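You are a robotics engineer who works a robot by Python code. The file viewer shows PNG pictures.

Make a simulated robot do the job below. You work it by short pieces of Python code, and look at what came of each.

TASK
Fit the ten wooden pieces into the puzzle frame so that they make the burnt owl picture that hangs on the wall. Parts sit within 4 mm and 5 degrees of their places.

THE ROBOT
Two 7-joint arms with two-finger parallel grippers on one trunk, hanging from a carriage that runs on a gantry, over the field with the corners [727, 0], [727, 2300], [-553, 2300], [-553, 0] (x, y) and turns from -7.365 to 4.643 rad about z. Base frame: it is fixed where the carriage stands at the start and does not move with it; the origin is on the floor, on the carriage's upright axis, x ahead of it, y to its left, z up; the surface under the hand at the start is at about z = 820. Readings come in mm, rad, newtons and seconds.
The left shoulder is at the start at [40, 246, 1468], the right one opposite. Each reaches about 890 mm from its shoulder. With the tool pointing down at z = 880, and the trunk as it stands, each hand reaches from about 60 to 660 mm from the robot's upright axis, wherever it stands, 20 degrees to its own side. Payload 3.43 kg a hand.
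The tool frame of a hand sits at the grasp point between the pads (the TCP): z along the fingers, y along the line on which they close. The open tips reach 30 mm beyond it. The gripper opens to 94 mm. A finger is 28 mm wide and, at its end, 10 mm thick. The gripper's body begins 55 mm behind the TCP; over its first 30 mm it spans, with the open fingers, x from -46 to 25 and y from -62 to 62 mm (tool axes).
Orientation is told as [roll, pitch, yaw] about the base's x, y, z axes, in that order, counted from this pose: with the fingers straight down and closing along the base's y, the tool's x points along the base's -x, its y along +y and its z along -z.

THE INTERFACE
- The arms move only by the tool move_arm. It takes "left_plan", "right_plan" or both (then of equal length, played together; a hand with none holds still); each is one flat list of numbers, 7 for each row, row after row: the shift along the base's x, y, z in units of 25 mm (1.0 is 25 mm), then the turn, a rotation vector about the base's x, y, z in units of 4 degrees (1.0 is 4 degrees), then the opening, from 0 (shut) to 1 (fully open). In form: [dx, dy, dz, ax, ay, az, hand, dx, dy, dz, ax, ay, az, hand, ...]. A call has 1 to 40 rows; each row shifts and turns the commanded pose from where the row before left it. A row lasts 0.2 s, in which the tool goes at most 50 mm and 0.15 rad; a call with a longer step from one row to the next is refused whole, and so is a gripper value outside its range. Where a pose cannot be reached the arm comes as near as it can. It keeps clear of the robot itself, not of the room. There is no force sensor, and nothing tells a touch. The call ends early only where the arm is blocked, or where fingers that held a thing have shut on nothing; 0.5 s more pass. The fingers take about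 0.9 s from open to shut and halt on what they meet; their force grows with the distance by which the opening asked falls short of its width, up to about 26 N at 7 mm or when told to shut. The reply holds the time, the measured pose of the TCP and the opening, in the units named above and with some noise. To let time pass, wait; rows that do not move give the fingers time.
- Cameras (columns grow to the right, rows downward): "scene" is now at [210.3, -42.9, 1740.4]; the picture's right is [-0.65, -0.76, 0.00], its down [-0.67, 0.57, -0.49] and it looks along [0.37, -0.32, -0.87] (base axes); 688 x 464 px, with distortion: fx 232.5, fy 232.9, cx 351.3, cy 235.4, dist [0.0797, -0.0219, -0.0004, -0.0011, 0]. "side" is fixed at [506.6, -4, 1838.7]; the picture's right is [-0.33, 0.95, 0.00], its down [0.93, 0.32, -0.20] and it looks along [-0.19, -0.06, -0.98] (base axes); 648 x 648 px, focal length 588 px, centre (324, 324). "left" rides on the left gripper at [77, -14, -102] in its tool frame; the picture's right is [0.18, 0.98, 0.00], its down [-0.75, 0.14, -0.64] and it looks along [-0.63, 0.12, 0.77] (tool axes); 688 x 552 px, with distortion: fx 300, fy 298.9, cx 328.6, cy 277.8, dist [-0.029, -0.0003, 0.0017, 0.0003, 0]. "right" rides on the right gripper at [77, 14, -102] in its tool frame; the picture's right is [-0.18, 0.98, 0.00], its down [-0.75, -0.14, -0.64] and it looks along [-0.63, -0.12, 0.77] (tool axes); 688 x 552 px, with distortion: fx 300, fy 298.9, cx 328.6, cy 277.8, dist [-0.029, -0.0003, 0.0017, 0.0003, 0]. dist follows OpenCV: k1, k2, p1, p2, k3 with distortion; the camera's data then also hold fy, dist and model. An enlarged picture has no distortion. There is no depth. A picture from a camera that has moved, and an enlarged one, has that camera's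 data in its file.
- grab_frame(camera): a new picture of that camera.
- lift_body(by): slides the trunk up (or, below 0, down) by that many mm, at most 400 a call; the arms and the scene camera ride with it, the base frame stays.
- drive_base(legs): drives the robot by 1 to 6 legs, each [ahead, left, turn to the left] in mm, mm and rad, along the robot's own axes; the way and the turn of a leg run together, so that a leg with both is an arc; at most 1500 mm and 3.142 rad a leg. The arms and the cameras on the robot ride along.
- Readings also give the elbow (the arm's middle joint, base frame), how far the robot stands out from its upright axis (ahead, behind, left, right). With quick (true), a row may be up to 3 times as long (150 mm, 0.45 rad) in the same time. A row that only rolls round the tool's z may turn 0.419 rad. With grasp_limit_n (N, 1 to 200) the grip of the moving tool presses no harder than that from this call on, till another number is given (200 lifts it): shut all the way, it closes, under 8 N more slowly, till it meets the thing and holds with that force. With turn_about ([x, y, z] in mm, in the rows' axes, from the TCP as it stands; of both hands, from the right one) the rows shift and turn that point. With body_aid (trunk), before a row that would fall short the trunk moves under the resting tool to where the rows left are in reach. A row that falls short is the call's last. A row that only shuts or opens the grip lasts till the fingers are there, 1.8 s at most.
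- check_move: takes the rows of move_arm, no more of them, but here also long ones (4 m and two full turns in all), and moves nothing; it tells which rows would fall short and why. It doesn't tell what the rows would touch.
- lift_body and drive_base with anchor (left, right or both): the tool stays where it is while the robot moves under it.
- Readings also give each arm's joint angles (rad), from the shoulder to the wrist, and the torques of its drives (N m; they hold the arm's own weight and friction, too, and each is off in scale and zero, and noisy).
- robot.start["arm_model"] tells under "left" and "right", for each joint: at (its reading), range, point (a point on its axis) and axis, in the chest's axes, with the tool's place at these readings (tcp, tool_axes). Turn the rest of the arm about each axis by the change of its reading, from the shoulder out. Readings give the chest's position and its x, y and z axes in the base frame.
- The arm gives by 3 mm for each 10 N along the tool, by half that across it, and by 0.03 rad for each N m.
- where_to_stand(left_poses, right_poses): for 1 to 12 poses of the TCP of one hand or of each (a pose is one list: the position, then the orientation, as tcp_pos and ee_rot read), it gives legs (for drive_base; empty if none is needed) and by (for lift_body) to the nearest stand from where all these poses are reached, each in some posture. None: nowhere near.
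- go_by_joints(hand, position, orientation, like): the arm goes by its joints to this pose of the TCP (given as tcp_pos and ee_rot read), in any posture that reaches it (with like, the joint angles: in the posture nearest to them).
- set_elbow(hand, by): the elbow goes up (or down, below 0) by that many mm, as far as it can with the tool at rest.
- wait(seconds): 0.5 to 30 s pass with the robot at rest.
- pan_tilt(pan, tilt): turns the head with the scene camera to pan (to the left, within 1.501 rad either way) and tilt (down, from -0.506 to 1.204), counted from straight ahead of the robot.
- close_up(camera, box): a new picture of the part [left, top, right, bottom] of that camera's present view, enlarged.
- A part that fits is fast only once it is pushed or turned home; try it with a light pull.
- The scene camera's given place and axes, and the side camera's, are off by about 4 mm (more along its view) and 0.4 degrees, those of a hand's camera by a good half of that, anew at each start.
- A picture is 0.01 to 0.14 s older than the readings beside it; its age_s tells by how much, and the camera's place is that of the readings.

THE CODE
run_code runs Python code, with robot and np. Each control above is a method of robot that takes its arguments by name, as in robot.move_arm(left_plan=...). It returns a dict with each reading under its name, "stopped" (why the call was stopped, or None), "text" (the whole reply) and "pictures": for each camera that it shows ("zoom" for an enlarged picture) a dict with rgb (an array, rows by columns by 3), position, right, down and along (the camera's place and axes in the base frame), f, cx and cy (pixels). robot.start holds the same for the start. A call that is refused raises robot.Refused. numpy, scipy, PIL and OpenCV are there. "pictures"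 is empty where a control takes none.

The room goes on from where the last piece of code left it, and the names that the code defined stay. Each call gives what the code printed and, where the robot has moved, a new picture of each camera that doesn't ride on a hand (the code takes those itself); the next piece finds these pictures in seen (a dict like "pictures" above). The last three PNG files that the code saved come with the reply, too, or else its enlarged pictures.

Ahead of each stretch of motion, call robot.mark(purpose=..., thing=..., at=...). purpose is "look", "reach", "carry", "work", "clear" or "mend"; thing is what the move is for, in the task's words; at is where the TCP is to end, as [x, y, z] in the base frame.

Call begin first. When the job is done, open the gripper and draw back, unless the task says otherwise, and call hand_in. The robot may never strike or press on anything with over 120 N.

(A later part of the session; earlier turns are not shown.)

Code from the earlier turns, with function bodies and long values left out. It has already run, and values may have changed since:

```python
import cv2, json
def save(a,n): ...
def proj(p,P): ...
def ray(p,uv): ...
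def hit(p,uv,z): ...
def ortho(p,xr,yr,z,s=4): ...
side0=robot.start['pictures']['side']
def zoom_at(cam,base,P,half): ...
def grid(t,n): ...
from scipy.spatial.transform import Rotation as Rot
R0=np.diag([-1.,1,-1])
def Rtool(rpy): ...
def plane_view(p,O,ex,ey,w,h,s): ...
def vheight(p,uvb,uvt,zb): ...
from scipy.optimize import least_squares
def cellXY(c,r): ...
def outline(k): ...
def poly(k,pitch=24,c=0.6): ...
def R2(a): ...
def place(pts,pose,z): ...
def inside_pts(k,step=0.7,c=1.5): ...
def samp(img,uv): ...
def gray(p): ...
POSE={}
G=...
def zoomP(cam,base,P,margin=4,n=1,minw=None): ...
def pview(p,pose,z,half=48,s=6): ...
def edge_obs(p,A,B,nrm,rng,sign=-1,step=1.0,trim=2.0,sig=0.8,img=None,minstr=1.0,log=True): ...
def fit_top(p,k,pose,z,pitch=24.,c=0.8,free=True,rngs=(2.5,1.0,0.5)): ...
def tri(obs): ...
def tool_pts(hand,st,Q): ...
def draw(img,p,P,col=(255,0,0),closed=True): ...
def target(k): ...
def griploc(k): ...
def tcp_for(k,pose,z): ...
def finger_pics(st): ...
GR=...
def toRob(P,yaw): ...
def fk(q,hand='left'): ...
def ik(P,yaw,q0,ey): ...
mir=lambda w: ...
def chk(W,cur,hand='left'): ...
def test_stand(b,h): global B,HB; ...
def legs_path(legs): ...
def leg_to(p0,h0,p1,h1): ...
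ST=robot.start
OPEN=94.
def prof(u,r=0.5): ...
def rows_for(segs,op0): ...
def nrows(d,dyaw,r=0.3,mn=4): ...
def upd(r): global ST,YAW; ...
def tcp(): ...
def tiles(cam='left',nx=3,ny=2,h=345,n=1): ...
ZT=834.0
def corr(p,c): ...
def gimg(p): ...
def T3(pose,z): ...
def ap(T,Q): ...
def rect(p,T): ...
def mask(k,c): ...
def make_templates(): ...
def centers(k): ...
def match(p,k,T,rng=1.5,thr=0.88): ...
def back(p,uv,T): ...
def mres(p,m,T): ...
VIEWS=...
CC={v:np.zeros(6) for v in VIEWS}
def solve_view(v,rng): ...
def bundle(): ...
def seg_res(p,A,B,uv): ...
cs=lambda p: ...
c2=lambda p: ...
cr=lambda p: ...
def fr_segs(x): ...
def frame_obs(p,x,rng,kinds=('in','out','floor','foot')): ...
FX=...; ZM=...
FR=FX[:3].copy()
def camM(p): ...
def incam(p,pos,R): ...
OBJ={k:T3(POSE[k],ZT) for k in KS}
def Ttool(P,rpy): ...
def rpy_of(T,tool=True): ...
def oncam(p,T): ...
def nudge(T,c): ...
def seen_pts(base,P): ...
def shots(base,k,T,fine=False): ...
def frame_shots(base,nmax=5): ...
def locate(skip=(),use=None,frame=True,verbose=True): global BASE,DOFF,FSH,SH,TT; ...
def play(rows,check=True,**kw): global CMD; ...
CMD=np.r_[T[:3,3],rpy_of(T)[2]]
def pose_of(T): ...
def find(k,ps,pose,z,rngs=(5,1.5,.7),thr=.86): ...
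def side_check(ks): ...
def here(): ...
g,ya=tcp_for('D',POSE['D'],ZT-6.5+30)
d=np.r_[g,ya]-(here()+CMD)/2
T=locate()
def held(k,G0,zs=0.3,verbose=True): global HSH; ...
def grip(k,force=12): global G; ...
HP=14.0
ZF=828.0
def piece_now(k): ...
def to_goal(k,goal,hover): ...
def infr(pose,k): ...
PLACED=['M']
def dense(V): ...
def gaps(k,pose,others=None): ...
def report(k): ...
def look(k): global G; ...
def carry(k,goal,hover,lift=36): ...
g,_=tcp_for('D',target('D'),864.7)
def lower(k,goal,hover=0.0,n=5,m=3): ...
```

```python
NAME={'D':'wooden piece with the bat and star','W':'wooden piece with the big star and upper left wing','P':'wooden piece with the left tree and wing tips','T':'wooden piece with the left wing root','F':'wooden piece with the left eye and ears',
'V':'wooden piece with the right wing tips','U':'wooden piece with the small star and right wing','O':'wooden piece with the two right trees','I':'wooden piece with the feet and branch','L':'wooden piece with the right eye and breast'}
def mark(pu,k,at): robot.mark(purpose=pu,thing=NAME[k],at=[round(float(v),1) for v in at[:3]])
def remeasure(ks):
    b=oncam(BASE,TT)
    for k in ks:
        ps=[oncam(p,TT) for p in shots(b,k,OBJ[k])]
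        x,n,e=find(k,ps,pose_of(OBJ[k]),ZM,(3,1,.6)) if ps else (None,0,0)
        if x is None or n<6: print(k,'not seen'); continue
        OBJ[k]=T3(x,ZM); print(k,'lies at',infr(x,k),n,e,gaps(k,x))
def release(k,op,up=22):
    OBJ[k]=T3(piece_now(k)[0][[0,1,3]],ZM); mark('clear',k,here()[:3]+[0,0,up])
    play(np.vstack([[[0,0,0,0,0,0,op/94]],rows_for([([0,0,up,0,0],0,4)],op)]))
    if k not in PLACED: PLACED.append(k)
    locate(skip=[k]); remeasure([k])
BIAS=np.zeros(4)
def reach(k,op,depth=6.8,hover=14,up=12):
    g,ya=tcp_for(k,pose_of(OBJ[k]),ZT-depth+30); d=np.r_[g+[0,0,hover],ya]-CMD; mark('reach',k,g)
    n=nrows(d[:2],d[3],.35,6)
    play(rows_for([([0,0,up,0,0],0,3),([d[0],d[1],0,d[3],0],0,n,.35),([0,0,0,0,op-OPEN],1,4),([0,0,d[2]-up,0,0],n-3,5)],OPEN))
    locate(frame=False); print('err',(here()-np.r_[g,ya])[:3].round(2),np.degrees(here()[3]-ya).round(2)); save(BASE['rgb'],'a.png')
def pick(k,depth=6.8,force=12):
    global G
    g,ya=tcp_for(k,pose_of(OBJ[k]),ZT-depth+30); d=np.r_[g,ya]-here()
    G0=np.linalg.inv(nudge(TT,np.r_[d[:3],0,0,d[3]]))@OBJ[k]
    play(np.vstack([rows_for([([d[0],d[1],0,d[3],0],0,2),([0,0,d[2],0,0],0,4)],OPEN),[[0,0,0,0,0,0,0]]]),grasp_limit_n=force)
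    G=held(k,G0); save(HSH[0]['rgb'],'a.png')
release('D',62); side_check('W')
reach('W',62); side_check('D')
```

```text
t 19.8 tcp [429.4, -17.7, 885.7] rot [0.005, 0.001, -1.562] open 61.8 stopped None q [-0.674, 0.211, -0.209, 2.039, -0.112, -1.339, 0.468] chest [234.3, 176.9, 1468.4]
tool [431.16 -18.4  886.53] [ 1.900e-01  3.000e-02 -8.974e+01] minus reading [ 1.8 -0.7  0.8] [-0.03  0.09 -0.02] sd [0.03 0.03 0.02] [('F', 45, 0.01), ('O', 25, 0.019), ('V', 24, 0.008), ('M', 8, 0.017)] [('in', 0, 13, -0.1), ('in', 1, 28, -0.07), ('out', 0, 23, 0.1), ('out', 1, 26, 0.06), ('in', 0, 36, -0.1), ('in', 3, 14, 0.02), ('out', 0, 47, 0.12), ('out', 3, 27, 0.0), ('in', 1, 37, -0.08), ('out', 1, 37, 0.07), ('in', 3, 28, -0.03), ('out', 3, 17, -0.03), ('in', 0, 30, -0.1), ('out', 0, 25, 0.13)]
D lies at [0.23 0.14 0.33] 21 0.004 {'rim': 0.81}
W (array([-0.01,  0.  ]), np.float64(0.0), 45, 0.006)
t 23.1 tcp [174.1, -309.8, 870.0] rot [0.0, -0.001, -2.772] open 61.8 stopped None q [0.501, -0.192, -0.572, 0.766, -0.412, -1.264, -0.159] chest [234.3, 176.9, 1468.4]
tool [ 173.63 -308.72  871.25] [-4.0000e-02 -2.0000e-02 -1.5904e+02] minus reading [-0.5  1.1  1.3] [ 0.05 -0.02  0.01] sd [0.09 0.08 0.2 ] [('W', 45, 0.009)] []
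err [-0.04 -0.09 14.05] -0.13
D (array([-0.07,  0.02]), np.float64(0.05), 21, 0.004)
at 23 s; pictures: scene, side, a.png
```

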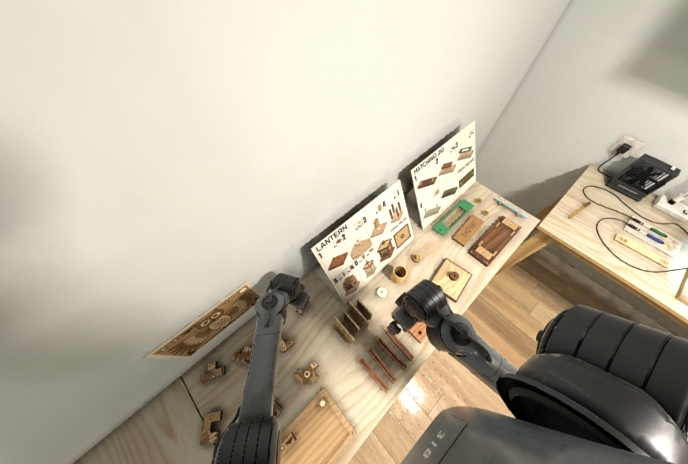

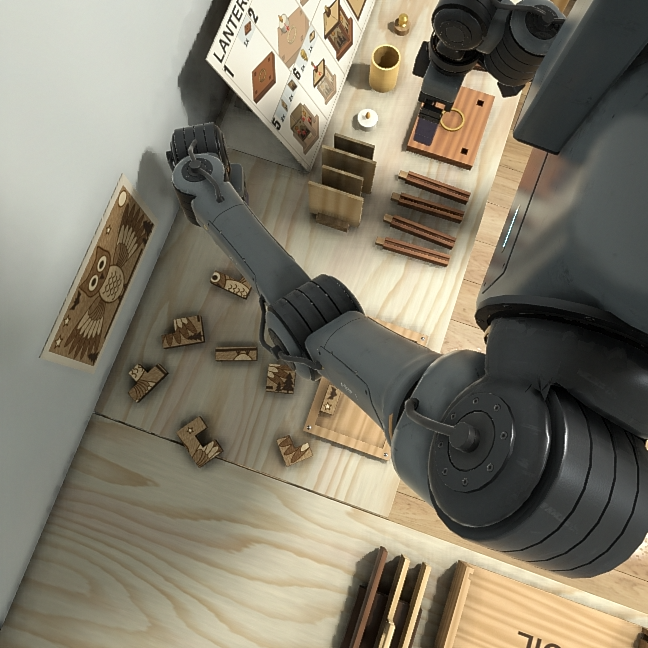

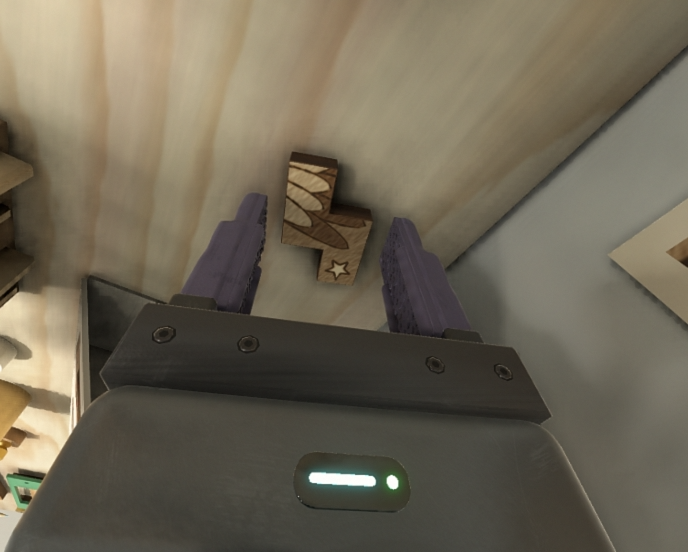

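```python
def pick_carry(k,width,hover=20,depth=6.8,goal=None,**kw):
    pick(k,depth)
    if G is None or abs(ST['left_opening']-width)>2.5: print('grip is not as expected'); return
    mark('carry',k,tcp_for(k,target(k),ZM+G[2,3])[0])
    carry(k,target(k) if goal is None else goal,hover,**kw); look(k); save(BASE['rgb'],'b.png')
pick_carry('W',47.2,lift=40)
```

```text
t 25.5 tcp [173.2, -310.2, 856.0] rot [0.001, -0.001, -2.763] open 47.1 stopped None q [0.529, -0.208, -0.59, 0.677, -0.377, -1.203, -0.173] chest [234.3, 176.9, 1468.4]
held W [-5.48 -0.12 23.3 ] rot [-8.000e-02 -8.000e-02  8.988e+01] moved [ 0.51 -0.14  0.09] [-0.04 -0.09  0.12] n 44 res 0.008
t 29.7 tcp [455.5, 11.5, 868.9] rot [-0.001, 0.003, -1.562] open 47.1 stopped None q [-0.761, 0.206, -0.12, 2.023, -0.204, -1.237, 0.487] chest [234.3, 176.9, 1468.4]
tool [457.06  10.85 870.7 ] [ -0.13   0.33 -89.84] minus reading [ 1.6 -0.7  1.8] [ 0.16  0.07 -0.11] sd [0.06 0.1  0.08] [('M', 7, 0.053)] [('in', 1, 22, -0.0), ('out', 0, 32, 0.02), ('out', 1, 24, -0.12), ('in', 0, 46, -0.12), ('out', 0, 56, 0.03), ('out', 3, 6, -0.03), ('in', 1, 19, 0.06), ('out', 1, 25, 0.03), ('out', 2, 14, 0.03), ('in', 0, 20, -0.11), ('out', 0, 35, 0.08)]
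held W [-4.97 -0.09 22.43] rot [-3.82  0.23 89.75] moved [ 0.51  0.03 -0.86] [ 0.32 -3.74  0.13] n 40 res 0.008
W off its place [ 0.32 -0.4   0.12] above floor 4.11 8.41 tilt [-3.49  0.36] gaps {'rim': 0.4, 'D': 0.12} tool-cmd [ 0.31 -0.41 -0.49] -0.0
at 30 s; pictures: scene, side, a.png, b.png
```

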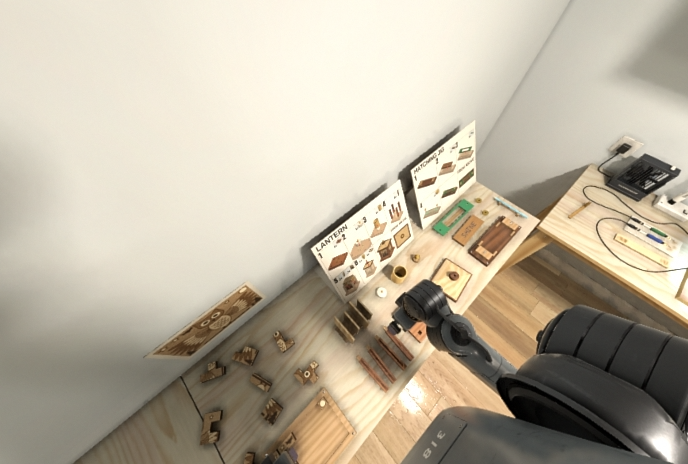

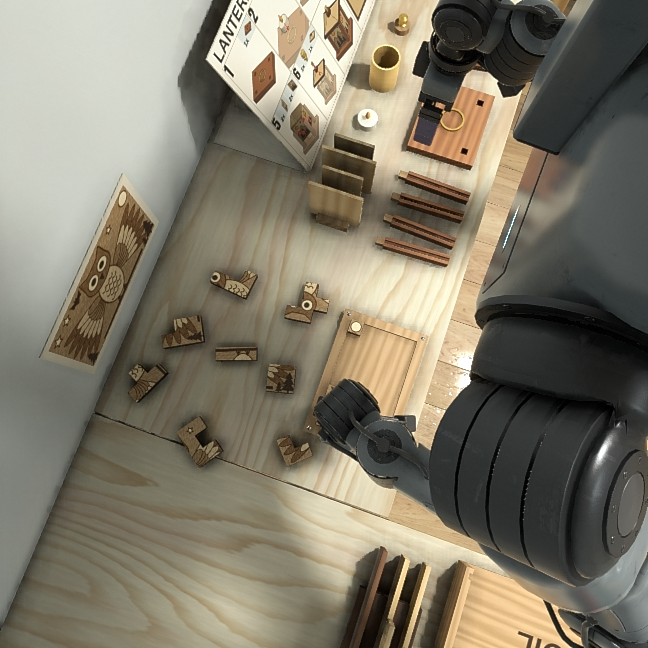

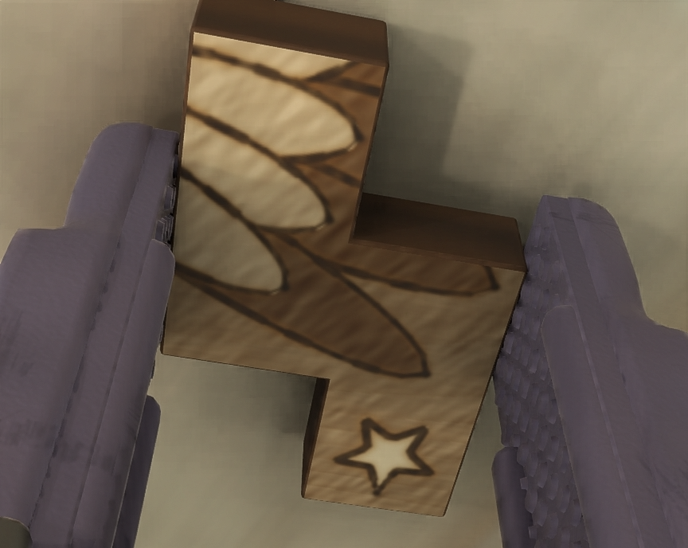

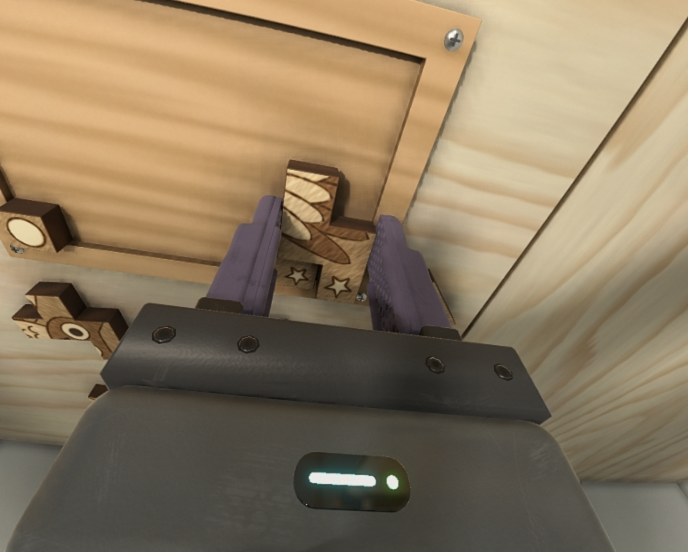

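```python
def pick(k,depth=6.8,force=12):
    global G,TT
    g,ya=tcp_for(k,pose_of(OBJ[k]),ZT-depth+30); d=np.r_[g,ya]-here()
    T1=nudge(TT,np.r_[d[:3],0,0,d[3]]); G0=np.linalg.inv(T1)@OBJ[k]
    play(np.vstack([rows_for([([d[0],d[1],0,d[3],0],0,2),([0,0,d[2],0,0],0,4)],OPEN),[[0,0,0,0,0,0,0]]]),grasp_limit_n=force)
    TT=T1; G=held(k,G0); save(HSH[0]['rgb'],'a.png')
p=robot.close_up(camera='left',box=[258,215,372,307])['pictures']['zoom']; q=oncam(p,TT)
im=np.clip((p['rgb']/255.)**0.7*255,0,255).astype(np.uint8); im0=im.copy()
draw(im,q,ap(OBJ['D'],poly('D',24,.7))); draw(im,q,ap(TT@G,poly('W',24,.7)),(0,255,0))
save(np.hstack([im0,im]),'a.png')
ps_=cs(zoomP('side',cs(side0),[[440,-10,842]],n=2)); im=ps_['rgb'].copy(); draw(im,ps_,ap(OBJ['D'],poly('D',24,.7)))
sc_=robot.grab_frame(camera='scene')['pictures']['scene']; pc_=zoomP('scene',sc_,[[420,-20,842]],n=2)
save(np.hstack([im,np.pad(pc_['rgb'],((0,648-pc_['rgb'].shape[0]),(0,0),(0,0)))]),'b.png')
side_check('D'); x,n,e=find('D',[q],pose_of(OBJ['D']),ZM,thr=.8); print(None if x is None else infr(x,'D'),n,e)
```

```text
D hidden or not there
[ 0.11 -0.63 -0.47] 8 0.009
at 30 s; pictures: a.png, b.png
```

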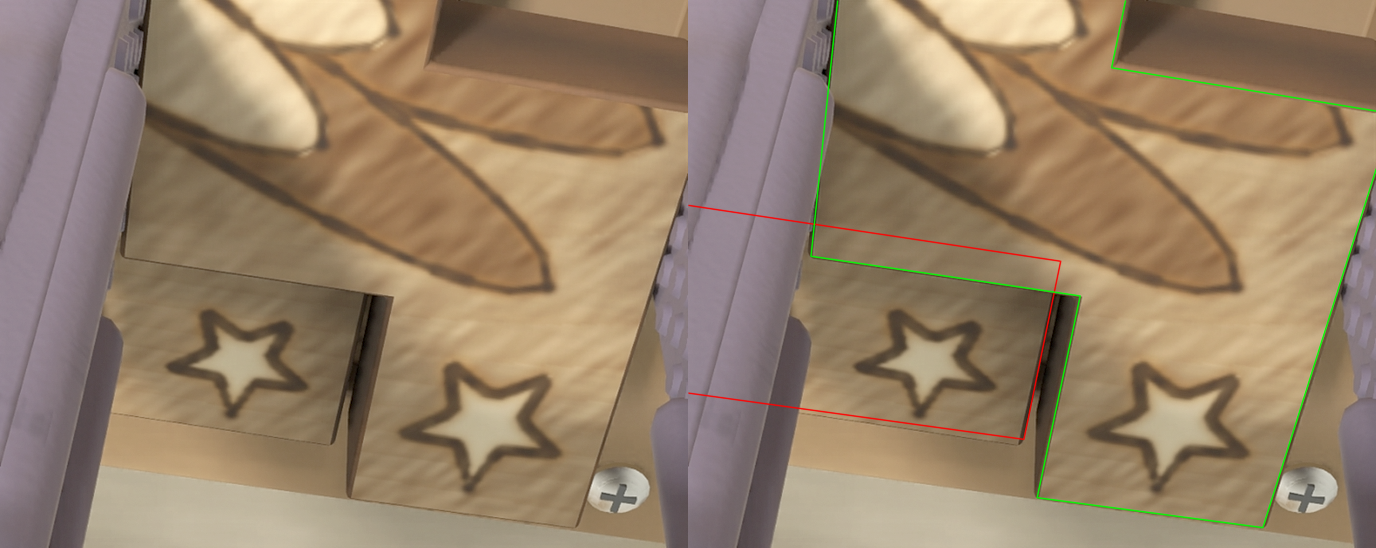

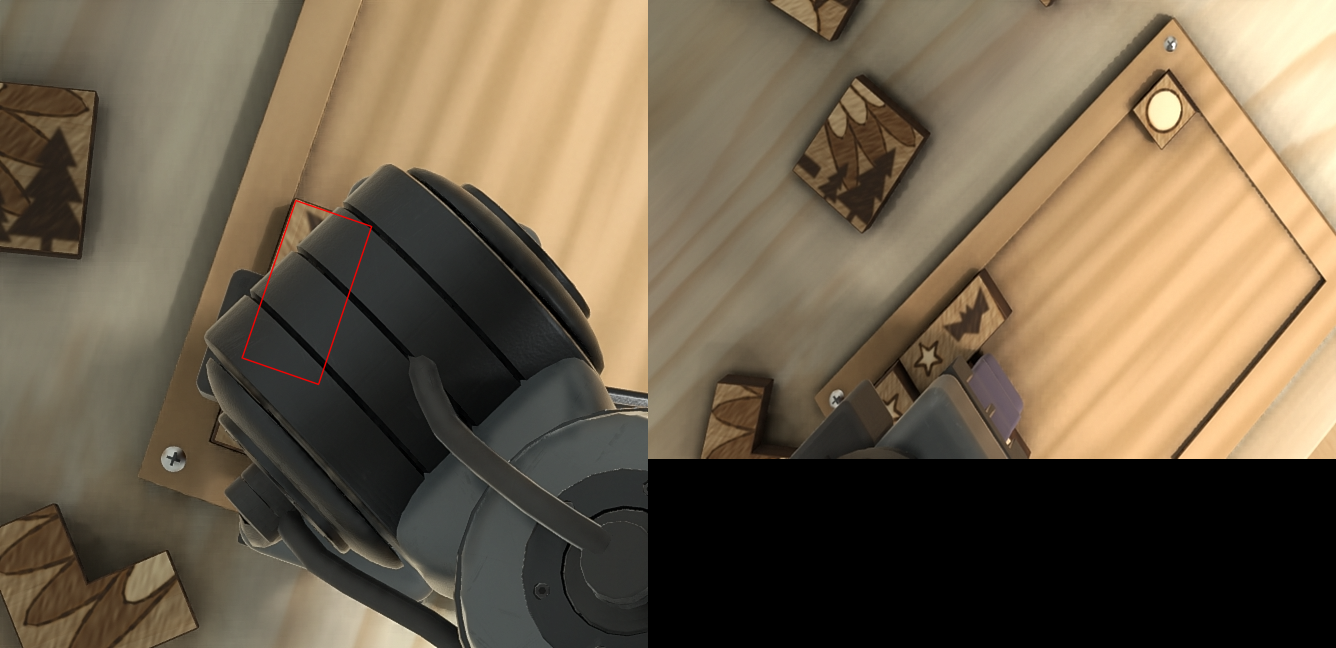

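```python
scene1=sc_; VIEWS['sc1']=[(zoomP('scene',scene1,ap(OBJ[k],poly(k)),n=2),k) for k in 'FOPITUL']; CC['sc1']=np.zeros(6)
def fit_fixed(pk,c,rngs=(9,2,.8)):
    for rng in rngs:
        ms=[(p,k,match(corr(p,c),k,OBJ[k],rng,0.85)) for p,k in pk]; ms=[m for m in ms if m[2] is not None]
        s=least_squares(lambda c:np.concatenate([mres(corr(p,c),m,OBJ[k]) for p,k,m in ms]+[c[:3]*0.01,c[3:]*5]),c,loss='cauchy',f_scale=rng/8,x_scale=[1,1,1,.003,.003,.003]); c=s.x
    print(c[:3].round(2),np.degrees(c[3:]).round(2),[(k,len(m[0]),round(float(np.median(np.abs(mres(corr(p,c),m,OBJ[k])))),3)) for p,k,m in ms]); return c
CC['sc1']=fit_fixed(VIEWS['sc1']+[(pc_,'M'),(pc_,'V')],np.zeros(6))
x,n,e=find('D',[corr(pc_,CC['sc1'])],pose_of(OBJ['D']),ZM); print('D',infr(x,'D'),n,e); OBJ['D']=T3(x,ZM)
TILT=np.zeros(2)
def level(k,goal,hover,n=3):
    global TILT
    Tg=T3(goal,ZF+hover+HP)@np.linalg.inv(G); rv=Rot.from_matrix(Tg[:3,:3]@TT[:3,:3].T).as_rotvec(); d=Tg[:3,3]-TT[:3,3]
    print('shift',d.round(2),np.degrees(rv).round(2)); rows=rows_for([([*d,rv[2],0],0,n)],0)
    rows[:,3:5]=np.outer(np.diff(prof(np.arange(n+1)/n)),np.degrees(rv[:2])/4); play(rows); TILT+=rv[:2]
def goal_at(k,dx,dy,da=0): t=target(k); return np.r_[t[:2]+R2(FR[2])@[dx,dy],t[2]+np.radians(da)]
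look('W')
level('W',goal_at('W',.15,.2),6.0); look('W'); save(BASE['rgb'],'a.png')
```

```text
[-1.87  0.99  2.52] [0.37 0.32 0.23] [('F', 57, 0.052), ('O', 49, 0.016), ('P', 61, 0.026), ('I', 33, 0.049), ('T', 45, 0.019), ('U', 57, 0.015), ('L', 45, 0.014), ('M', 8, 0.093), ('V', 9, 0.032)]
D [-0.11 -0.53 -0.45] 17 0.01
tool [457.08  10.91 870.66] [ -0.14   0.28 -89.85] minus reading [ 1.6 -0.6  1.8] [ 0.11  0.08 -0.12] sd [0.06 0.09 0.07] [('D', 7, 0.141), ('M', 7, 0.03)] [('in', 1, 23, -0.01), ('out', 0, 32, 0.02), ('out', 1, 24, -0.12), ('in', 0, 46, -0.14), ('out', 0, 56, 0.04), ('out', 3, 6, -0.01), ('in', 1, 19, 0.06), ('out', 1, 25, -0.02), ('out', 2, 14, 0.05), ('in', 0, 20, -0.14), ('out', 0, 34, 0.07)]
held W [-4.96 -0.08 22.42] rot [-3.82  0.25 89.75] moved [ 0.    0.01 -0.01] [0.02 0.   0.  ] n 40 res 0.008
W off its place [ 0.34 -0.37  0.11] above floor 4.06 8.42 tilt [-3.54  0.39] gaps {'rim': 0.4, 'D': 0.93} tool-cmd [ 0.34 -0.35 -0.54] -0.01
shift [-0.43 -1.69  0.04] [ 3.54 -0.4  -0.12]
t 30.5 tcp [455.8, 9.9, 869.4] rot [0.009, 0.059, -1.561] open 47.1 stopped None q [-0.731, 0.154, -0.082, 2.007, -0.253, -1.314, 0.471] chest [234.3, 176.9, 1468.3]
tool [456.61   8.95 870.6 ] [  0.37   3.49 -89.82] minus reading [ 0.8 -1.   1.2] [ 0.11  0.15 -0.14] sd [0.07 0.08 0.09] [('D', 7, 0.173), ('M', 6, 0.058)] [('in', 0, 9, 0.27), ('in', 1, 23, -0.04), ('out', 0, 32, -0.0), ('out', 1, 27, -0.09), ('in', 0, 46, -0.13), ('out', 0, 60, 0.02), ('in', 1, 20, 0.0), ('in', 2, 26, -0.07), ('out', 1, 25, -0.0), ('out', 2, 11, 0.23), ('in', 0, 26, -0.13), ('out', 0, 34, 0.03), ('in', 2, 29, 0.07)]
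held W [-4.94 -0.09 22.4 ] rot [-3.81  0.27 89.75] moved [ 0.03 -0.   -0.01] [0.02 0.01 0.  ] n 40 res 0.009
W off its place [ 0.18 -0.25  0.12] above floor 5.7 6.17 tilt [-0.32 -0.08] gaps {'rim': 0.55, 'D': 1.03} tool-cmd [ 0.3  -0.62 -0.64] 0.13
at 30 s; pictures: scene, side, a.png
```

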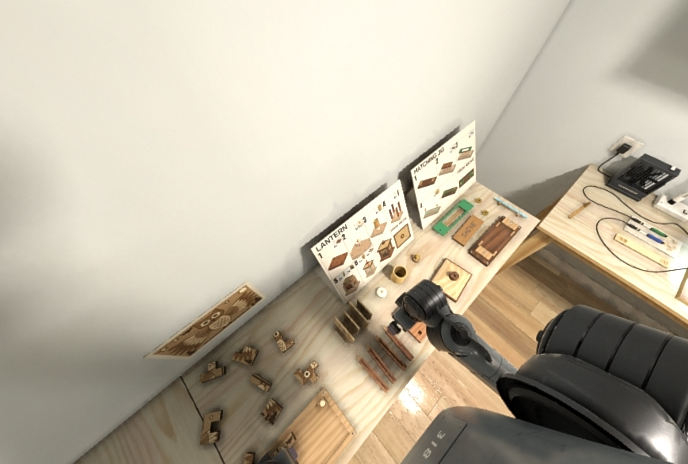

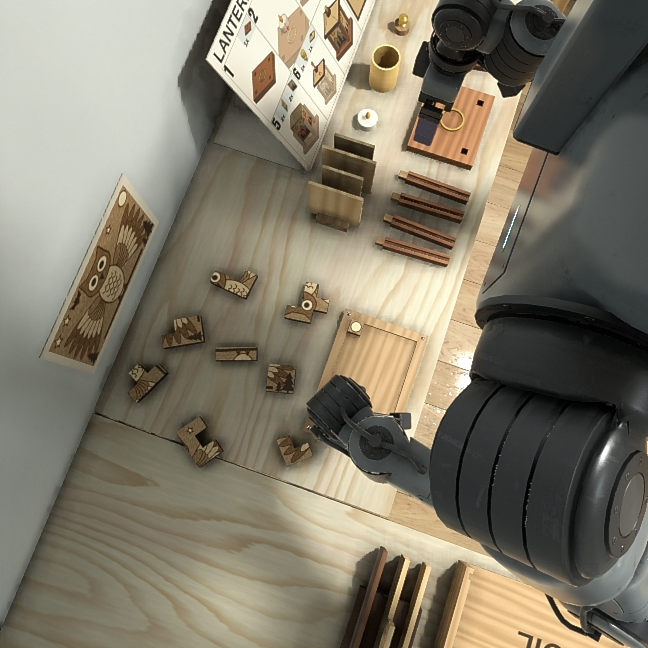

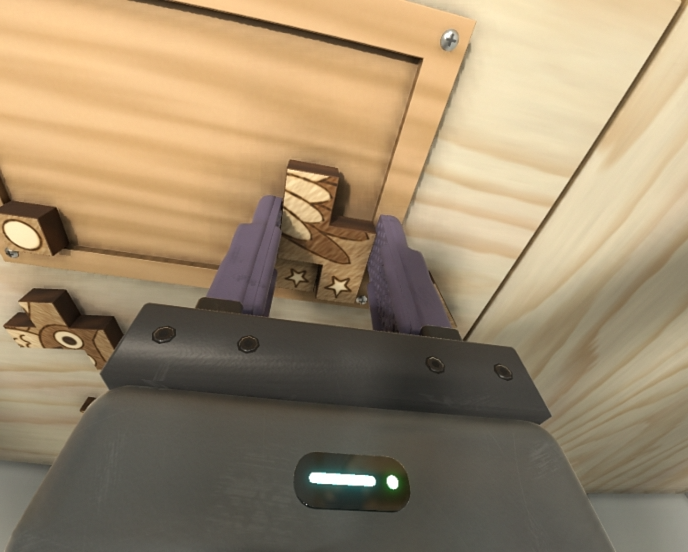

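```python
lower('W',goal_at('W',.15,-.2),0.0,3,2); look('W'); save(BASE['rgb'],'a.png')
```

```text
shift [-0.02  0.05 -5.94] -0.12
t 31.4 tcp [456.1, 8.5, 864.9] rot [0.007, 0.06, -1.562] open 47.4 stopped None q [-0.723, 0.154, -0.086, 1.99, -0.251, -1.307, 0.471] chest [234.4, 176.9, 1468.4]
tool [456.56   8.7  865.85] [  0.3    3.57 -89.8 ] minus reading [0.5 0.2 0.9] [ 0.13  0.1  -0.07] sd [0.06 0.07 0.08] [('D', 9, 0.179), ('M', 4, 0.035)] [('in', 0, 9, 0.34), ('in', 1, 19, -0.01), ('out', 0, 32, -0.01), ('out', 1, 26, -0.1), ('in', 0, 45, -0.15), ('out', 0, 58, 0.03), ('in', 1, 22, 0.02), ('in', 2, 25, -0.07), ('out', 1, 27, -0.06), ('out', 2, 13, 0.13), ('in', 0, 23, -0.15), ('out', 0, 33, 0.04), ('in', 2, 32, 0.09)]
held W [-4.61 -0.1  22.14] rot [-6.330e+00  1.000e-02  8.979e+01] moved [ 0.32 -0.02 -0.27] [-0.25 -2.52 -0.06] n 40 res 0.008
W off its place [ 0.13 -0.76  0.18] above floor -0.33 3.3 tilt [-2.76 -0.28] gaps {'rim': 0.04, 'D': 0.5} tool-cmd [ 0.26 -0.92  0.55] 0.27
at 31 s; pictures: scene, side, a.png
```

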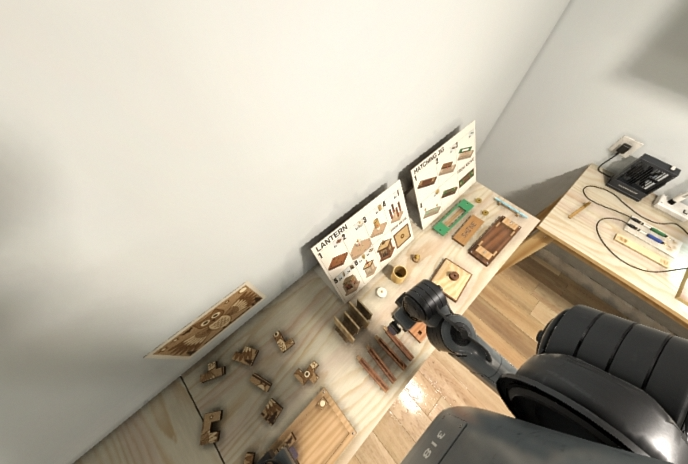

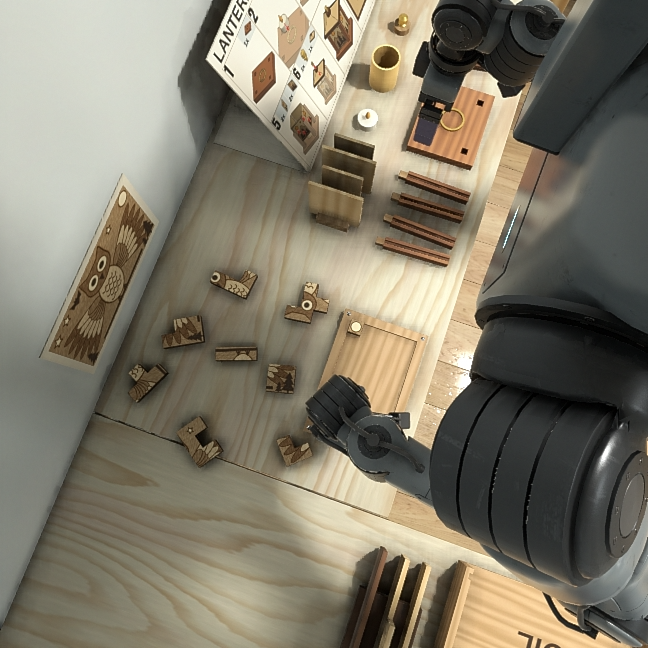

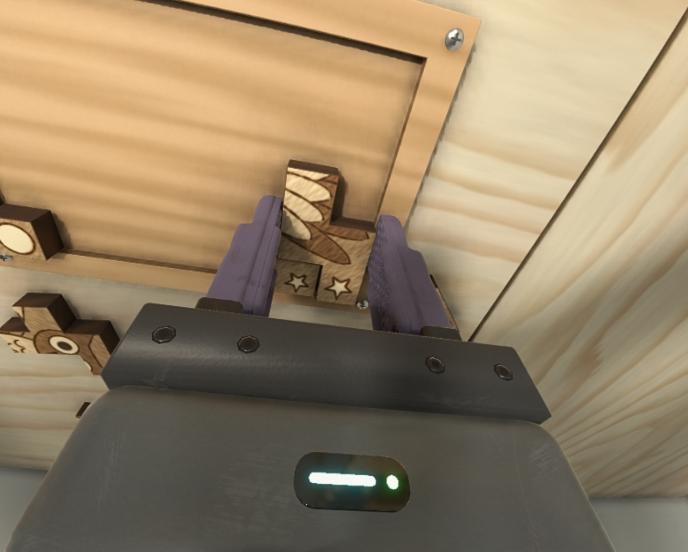

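```python
b=oncam(BASE,TT); Tf=T3(FR,0)
pts=[(96,60,831),(-70,-60,831),(100,-62,831),(96,20,831),(60,12,830),(-20,60,831)]
ZZ=[zoomP('left',b,ap(Tf,[q]),n=3) for q in pts]; ims=[]
for p in ZZ: ims.append(p['rgb'])
save(grid(ims,2),'a.png')
ims=[]
for p in ZZ:
    im=p['rgb'].copy(); q=oncam(p,TT)
    for nm,i,A,Bb in fr_segs(FX):
        for P in A+np.linspace(0,1,80)[:,None]*(Bb-A):
            u,v=proj(q,P)
            if 0<u<687 and 0<v<540: cv2.circle(im,(int(round(u)),int(round(v))),1,{'in':(255,0,0),'out':(255,0,0),'floor':(0,0,255),'foot':(0,160,0)}[nm],-1)
    draw(im,q,ap(TT@G,np.c_[poly('W',24,.4),np.full(8,-14.1)]),(0,255,255))
    ims.append(im)
save(grid(ims,2),'b.png')
```

```text
at 31 s; pictures: a.png, b.png
```

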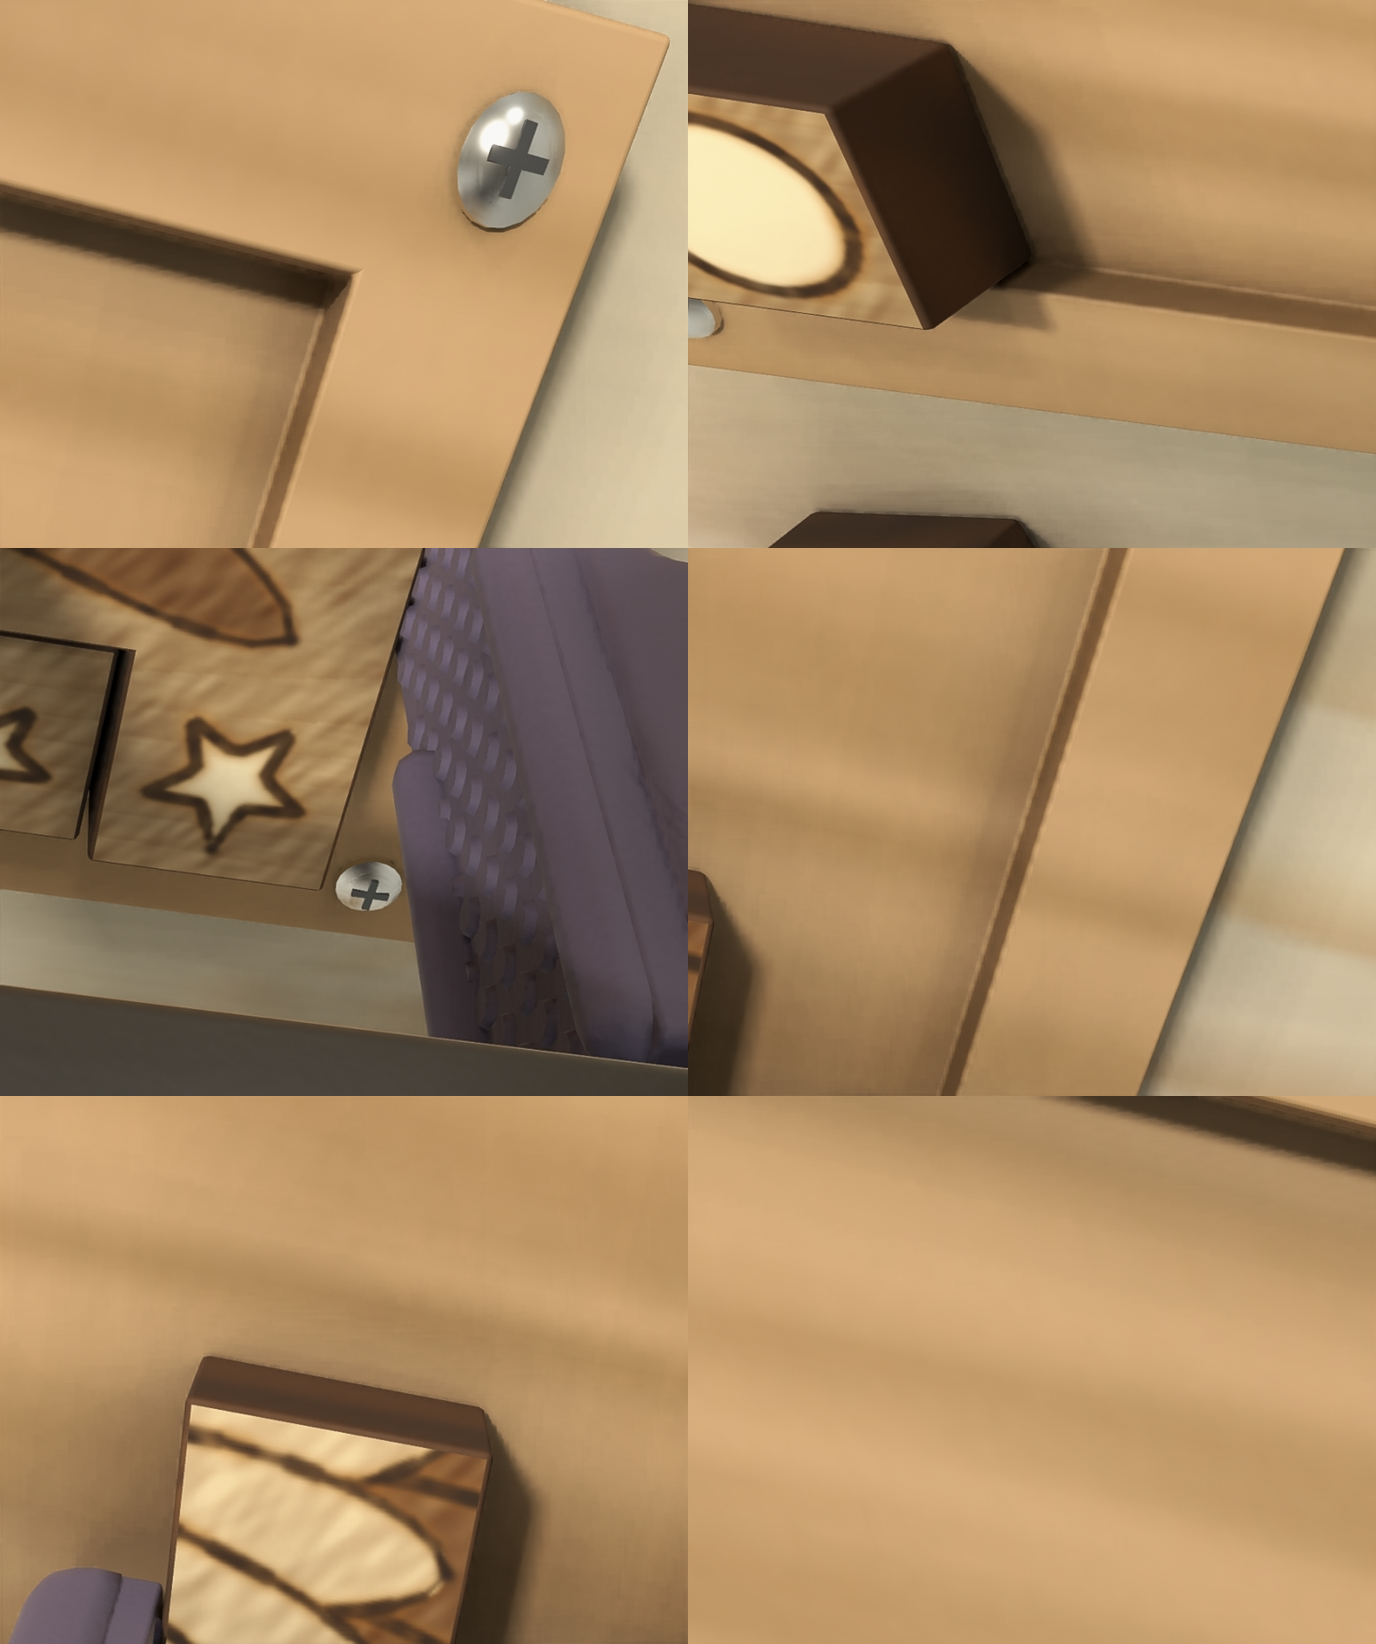

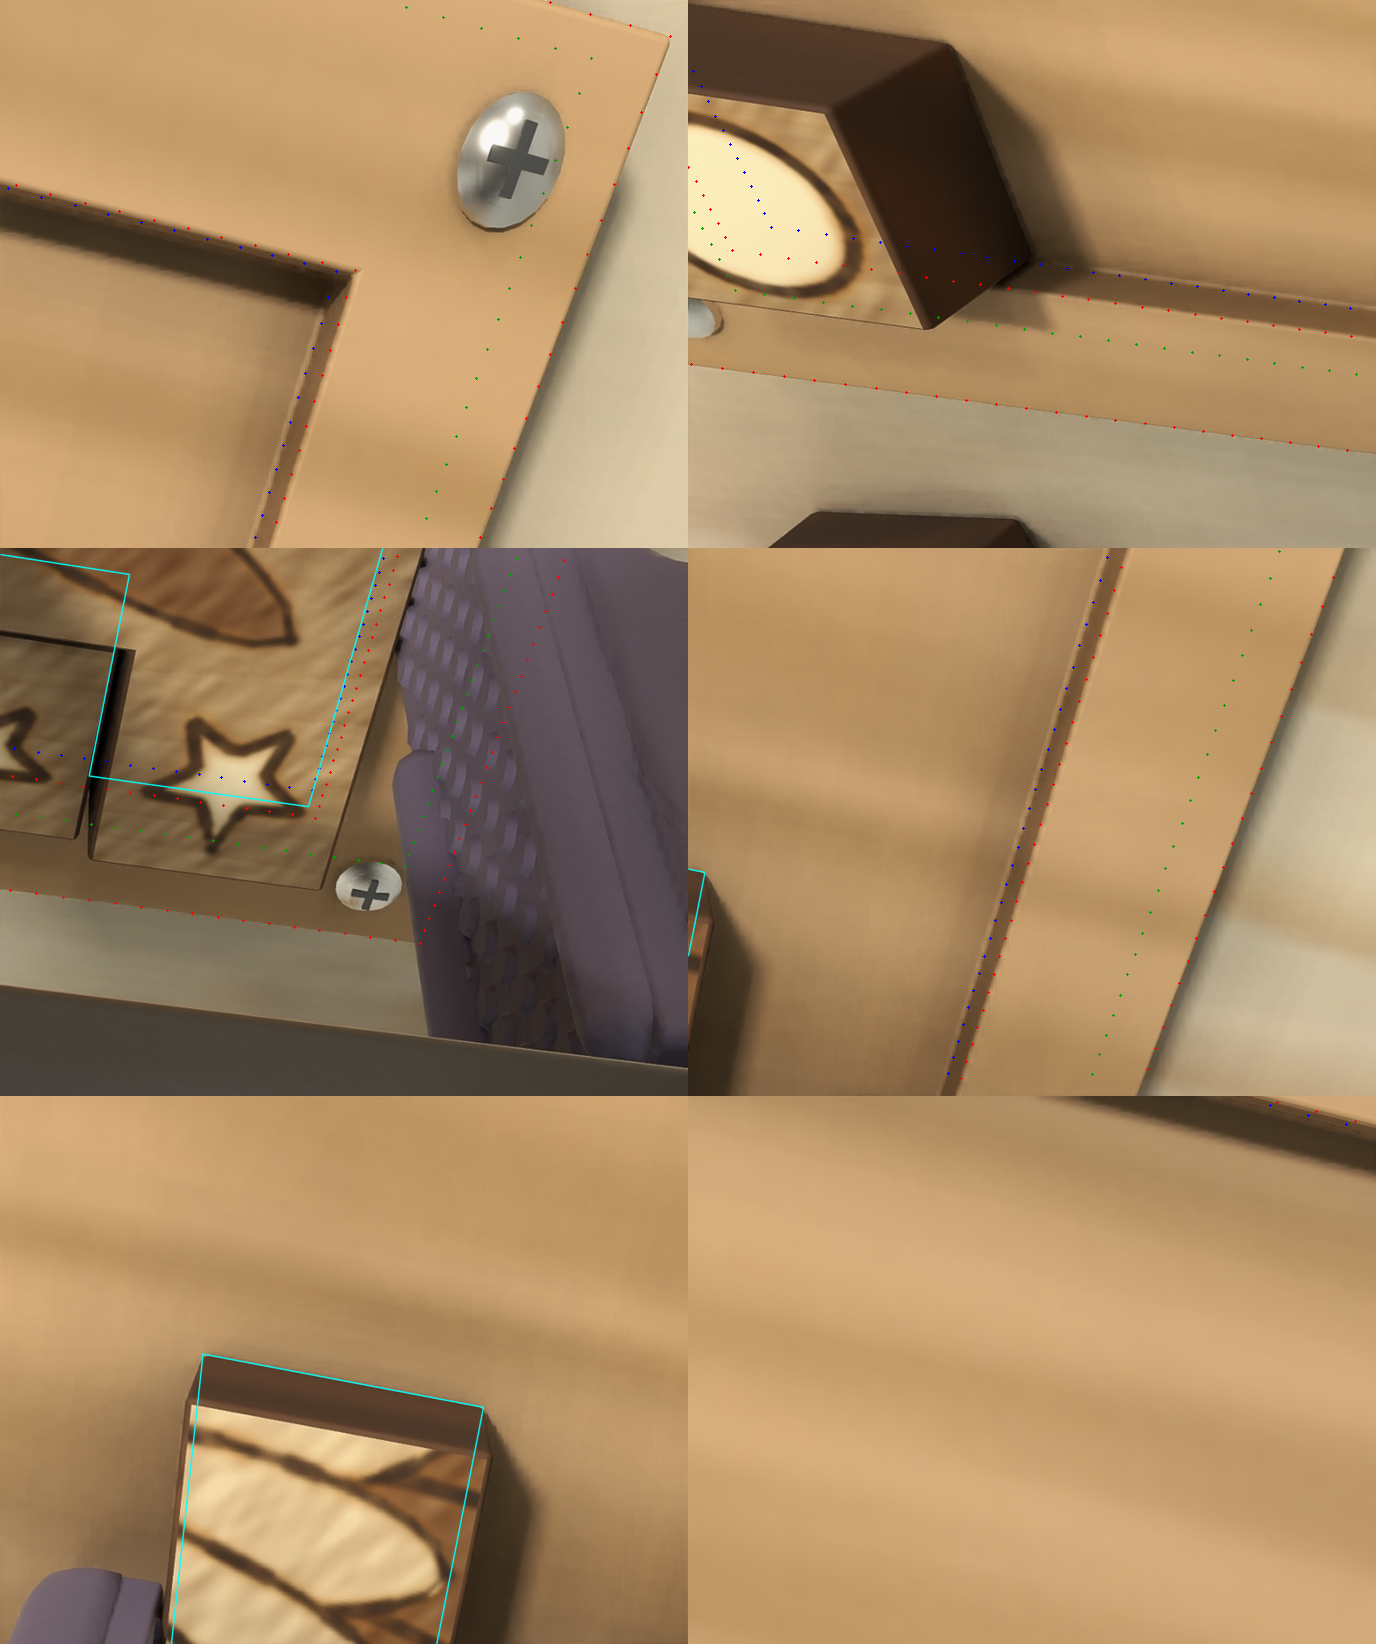

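```python
CL=0.34
def gaps(k,pose,others=None):
    A=place(poly(k,24,CL),np.array([pose[0],pose[1],pose[-1]]),0)[:,:2]; out={}
    L=(A-FR[:2])@R2(FR[2])
    for nm,g in(('rimx',(96+CL-np.abs(L[:,0])).min()),('rimy',(60+CL-np.abs(L[:,1])).min())):
        if g<6: out[nm]=round(float(g),2)
    for o in (others or PLACED):
        if o==k: continue
        Bq=ap(OBJ[o],poly(o,24,CL))[:,:2]
        g=min(min(-cv2.pointPolygonTest(Y.astype(np.float32),(float(x),float(y)),True) for x,y in dense(X)) for X,Y in((A,Bq),(Bq,A)))
        if g<6: out[o]=round(g,2)
    return out
mark('mend','W',here()[:3]+[0,1.5,-1])
play(rows_for([([-0.2,1.5,0,0,0],0,2)],0)); look('W'); save(BASE['rgb'],'a.png')
```

```text
t 32.1 tcp [456.4, 9.2, 864.3] rot [0.006, 0.057, -1.562] open 47.4 stopped None q [-0.726, 0.159, -0.089, 1.99, -0.246, -1.302, 0.473] chest [234.3, 176.8, 1468.4]
tool [456.5    9.54 865.4 ] [  0.33   3.56 -89.72] minus reading [0.1 0.3 1.1] [0.29 0.01 0.01] sd [0.07 0.08 0.1 ] [('D', 9, 0.182), ('M', 4, 0.053)] [('in', 1, 18, -0.02), ('out', 0, 32, -0.0), ('out', 1, 24, -0.09), ('in', 0, 46, -0.13), ('out', 0, 59, 0.03), ('in', 1, 21, 0.01), ('in', 2, 25, -0.08), ('out', 1, 27, -0.05), ('out', 2, 13, 0.16), ('in', 0, 22, -0.13), ('out', 0, 32, 0.06), ('in', 2, 32, 0.08)]
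held W [-4.69 -0.09 22.09] rot [-5.48  0.27 89.85] moved [-0.08  0.01 -0.05] [ 0.26  0.85 -0.06] n 40 res 0.008
W off its place [0.04 0.19 0.33] above floor -0.14 2.28 tilt [-1.93 -0.05] gaps {'rimx': 0.43, 'rimy': 0.87, 'D': 0.82} tool-cmd [ 0.4  -1.59  0.1 ] 0.36
at 32 s; pictures: scene, side, a.png
```

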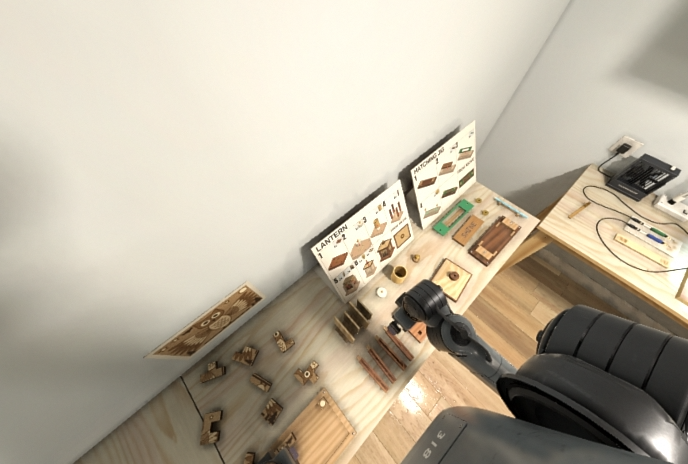

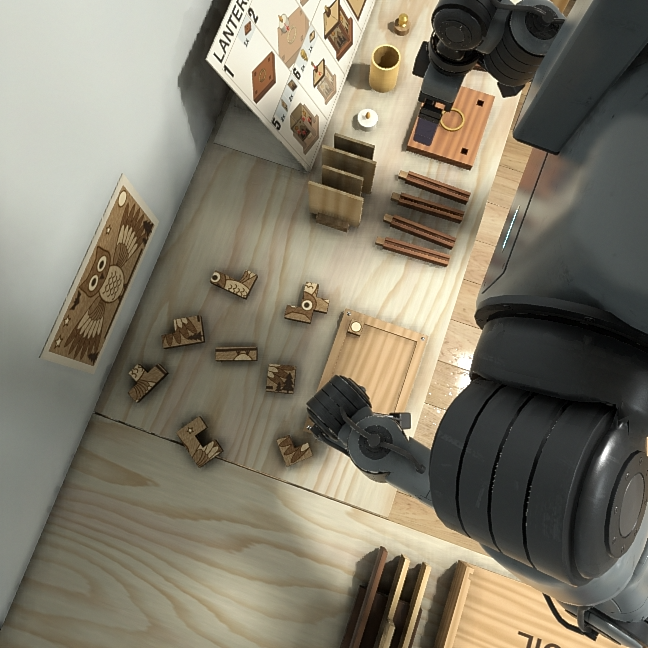

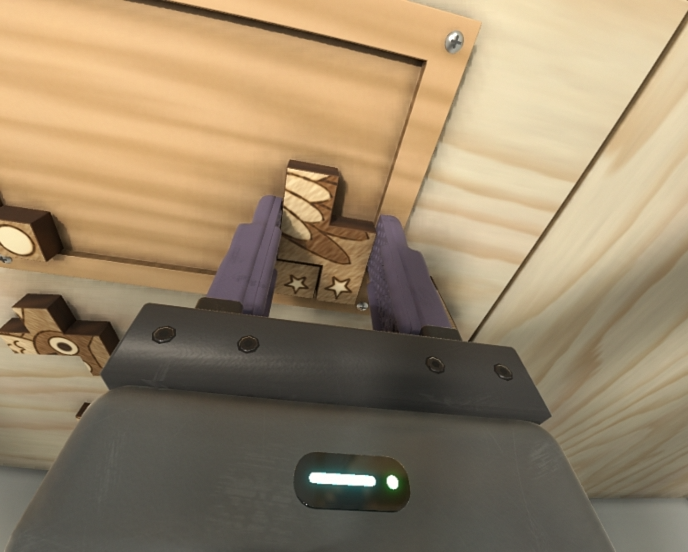

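```python
def release(k,op,up=22,also=()):
    global TILT
    OBJ[k]=T3(piece_now(k)[0][[0,1,3]],ZM); mark('clear',k,here()[:3]+[0,0,up])
    rows=rows_for([([0,0,up,0,0],0,4)],op); rows[:,3:5]=np.outer([0,.25,.5,.25],-np.degrees(TILT)/4)
    play(np.vstack([[[0,0,0,0,0,0,op/94]],rows])); TILT=np.zeros(2)
    if k not in PLACED: PLACED.append(k)
    locate(skip=[k,*also]); remeasure([*also,k]); save(BASE['rgb'],'c.png')
release('W',62,also=['D']); side_check('P')
```

```text
t 33.9 tcp [456.4, 9.4, 886.8] rot [0.001, -0.003, -1.57] open 61.9 stopped None q [-0.782, 0.204, -0.108, 2.079, -0.216, -1.269, 0.487] chest [234.3, 176.9, 1468.4]
tool [457.04  10.51 887.21] [  0.    -0.18 -90.17] minus reading [0.6 1.1 0.4] [-0.01  0.05  0.01] sd [0.04 0.08 0.07] [('F', 42, 0.013), ('M', 8, 0.013)] [('in', 0, 12, 0.06), ('in', 1, 24, 0.04), ('out', 0, 37, -0.01), ('out', 1, 54, -0.06), ('in', 0, 40, -0.14), ('in', 3, 19, -0.01), ('out', 0, 51, 0.07), ('out', 3, 20, -0.01), ('in', 1, 24, 0.07), ('out', 1, 30, -0.03), ('out', 2, 12, 0.33), ('in', 0, 25, -0.11), ('out', 0, 37, 0.06)]
D lies at [ 0.05 -0.54 -0.15] 14 0.013 {'rimy': 0.08, 'W': 0.72}
W lies at [-0.39  2.01  0.03] 42 0.01 {'rimx': 1.05, 'rimy': 2.69, 'D': 0.23}
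P (array([-0.01, -0.01]), np.float64(0.01), 61, 0.003)
at 34 s; pictures: scene, side, c.png
```

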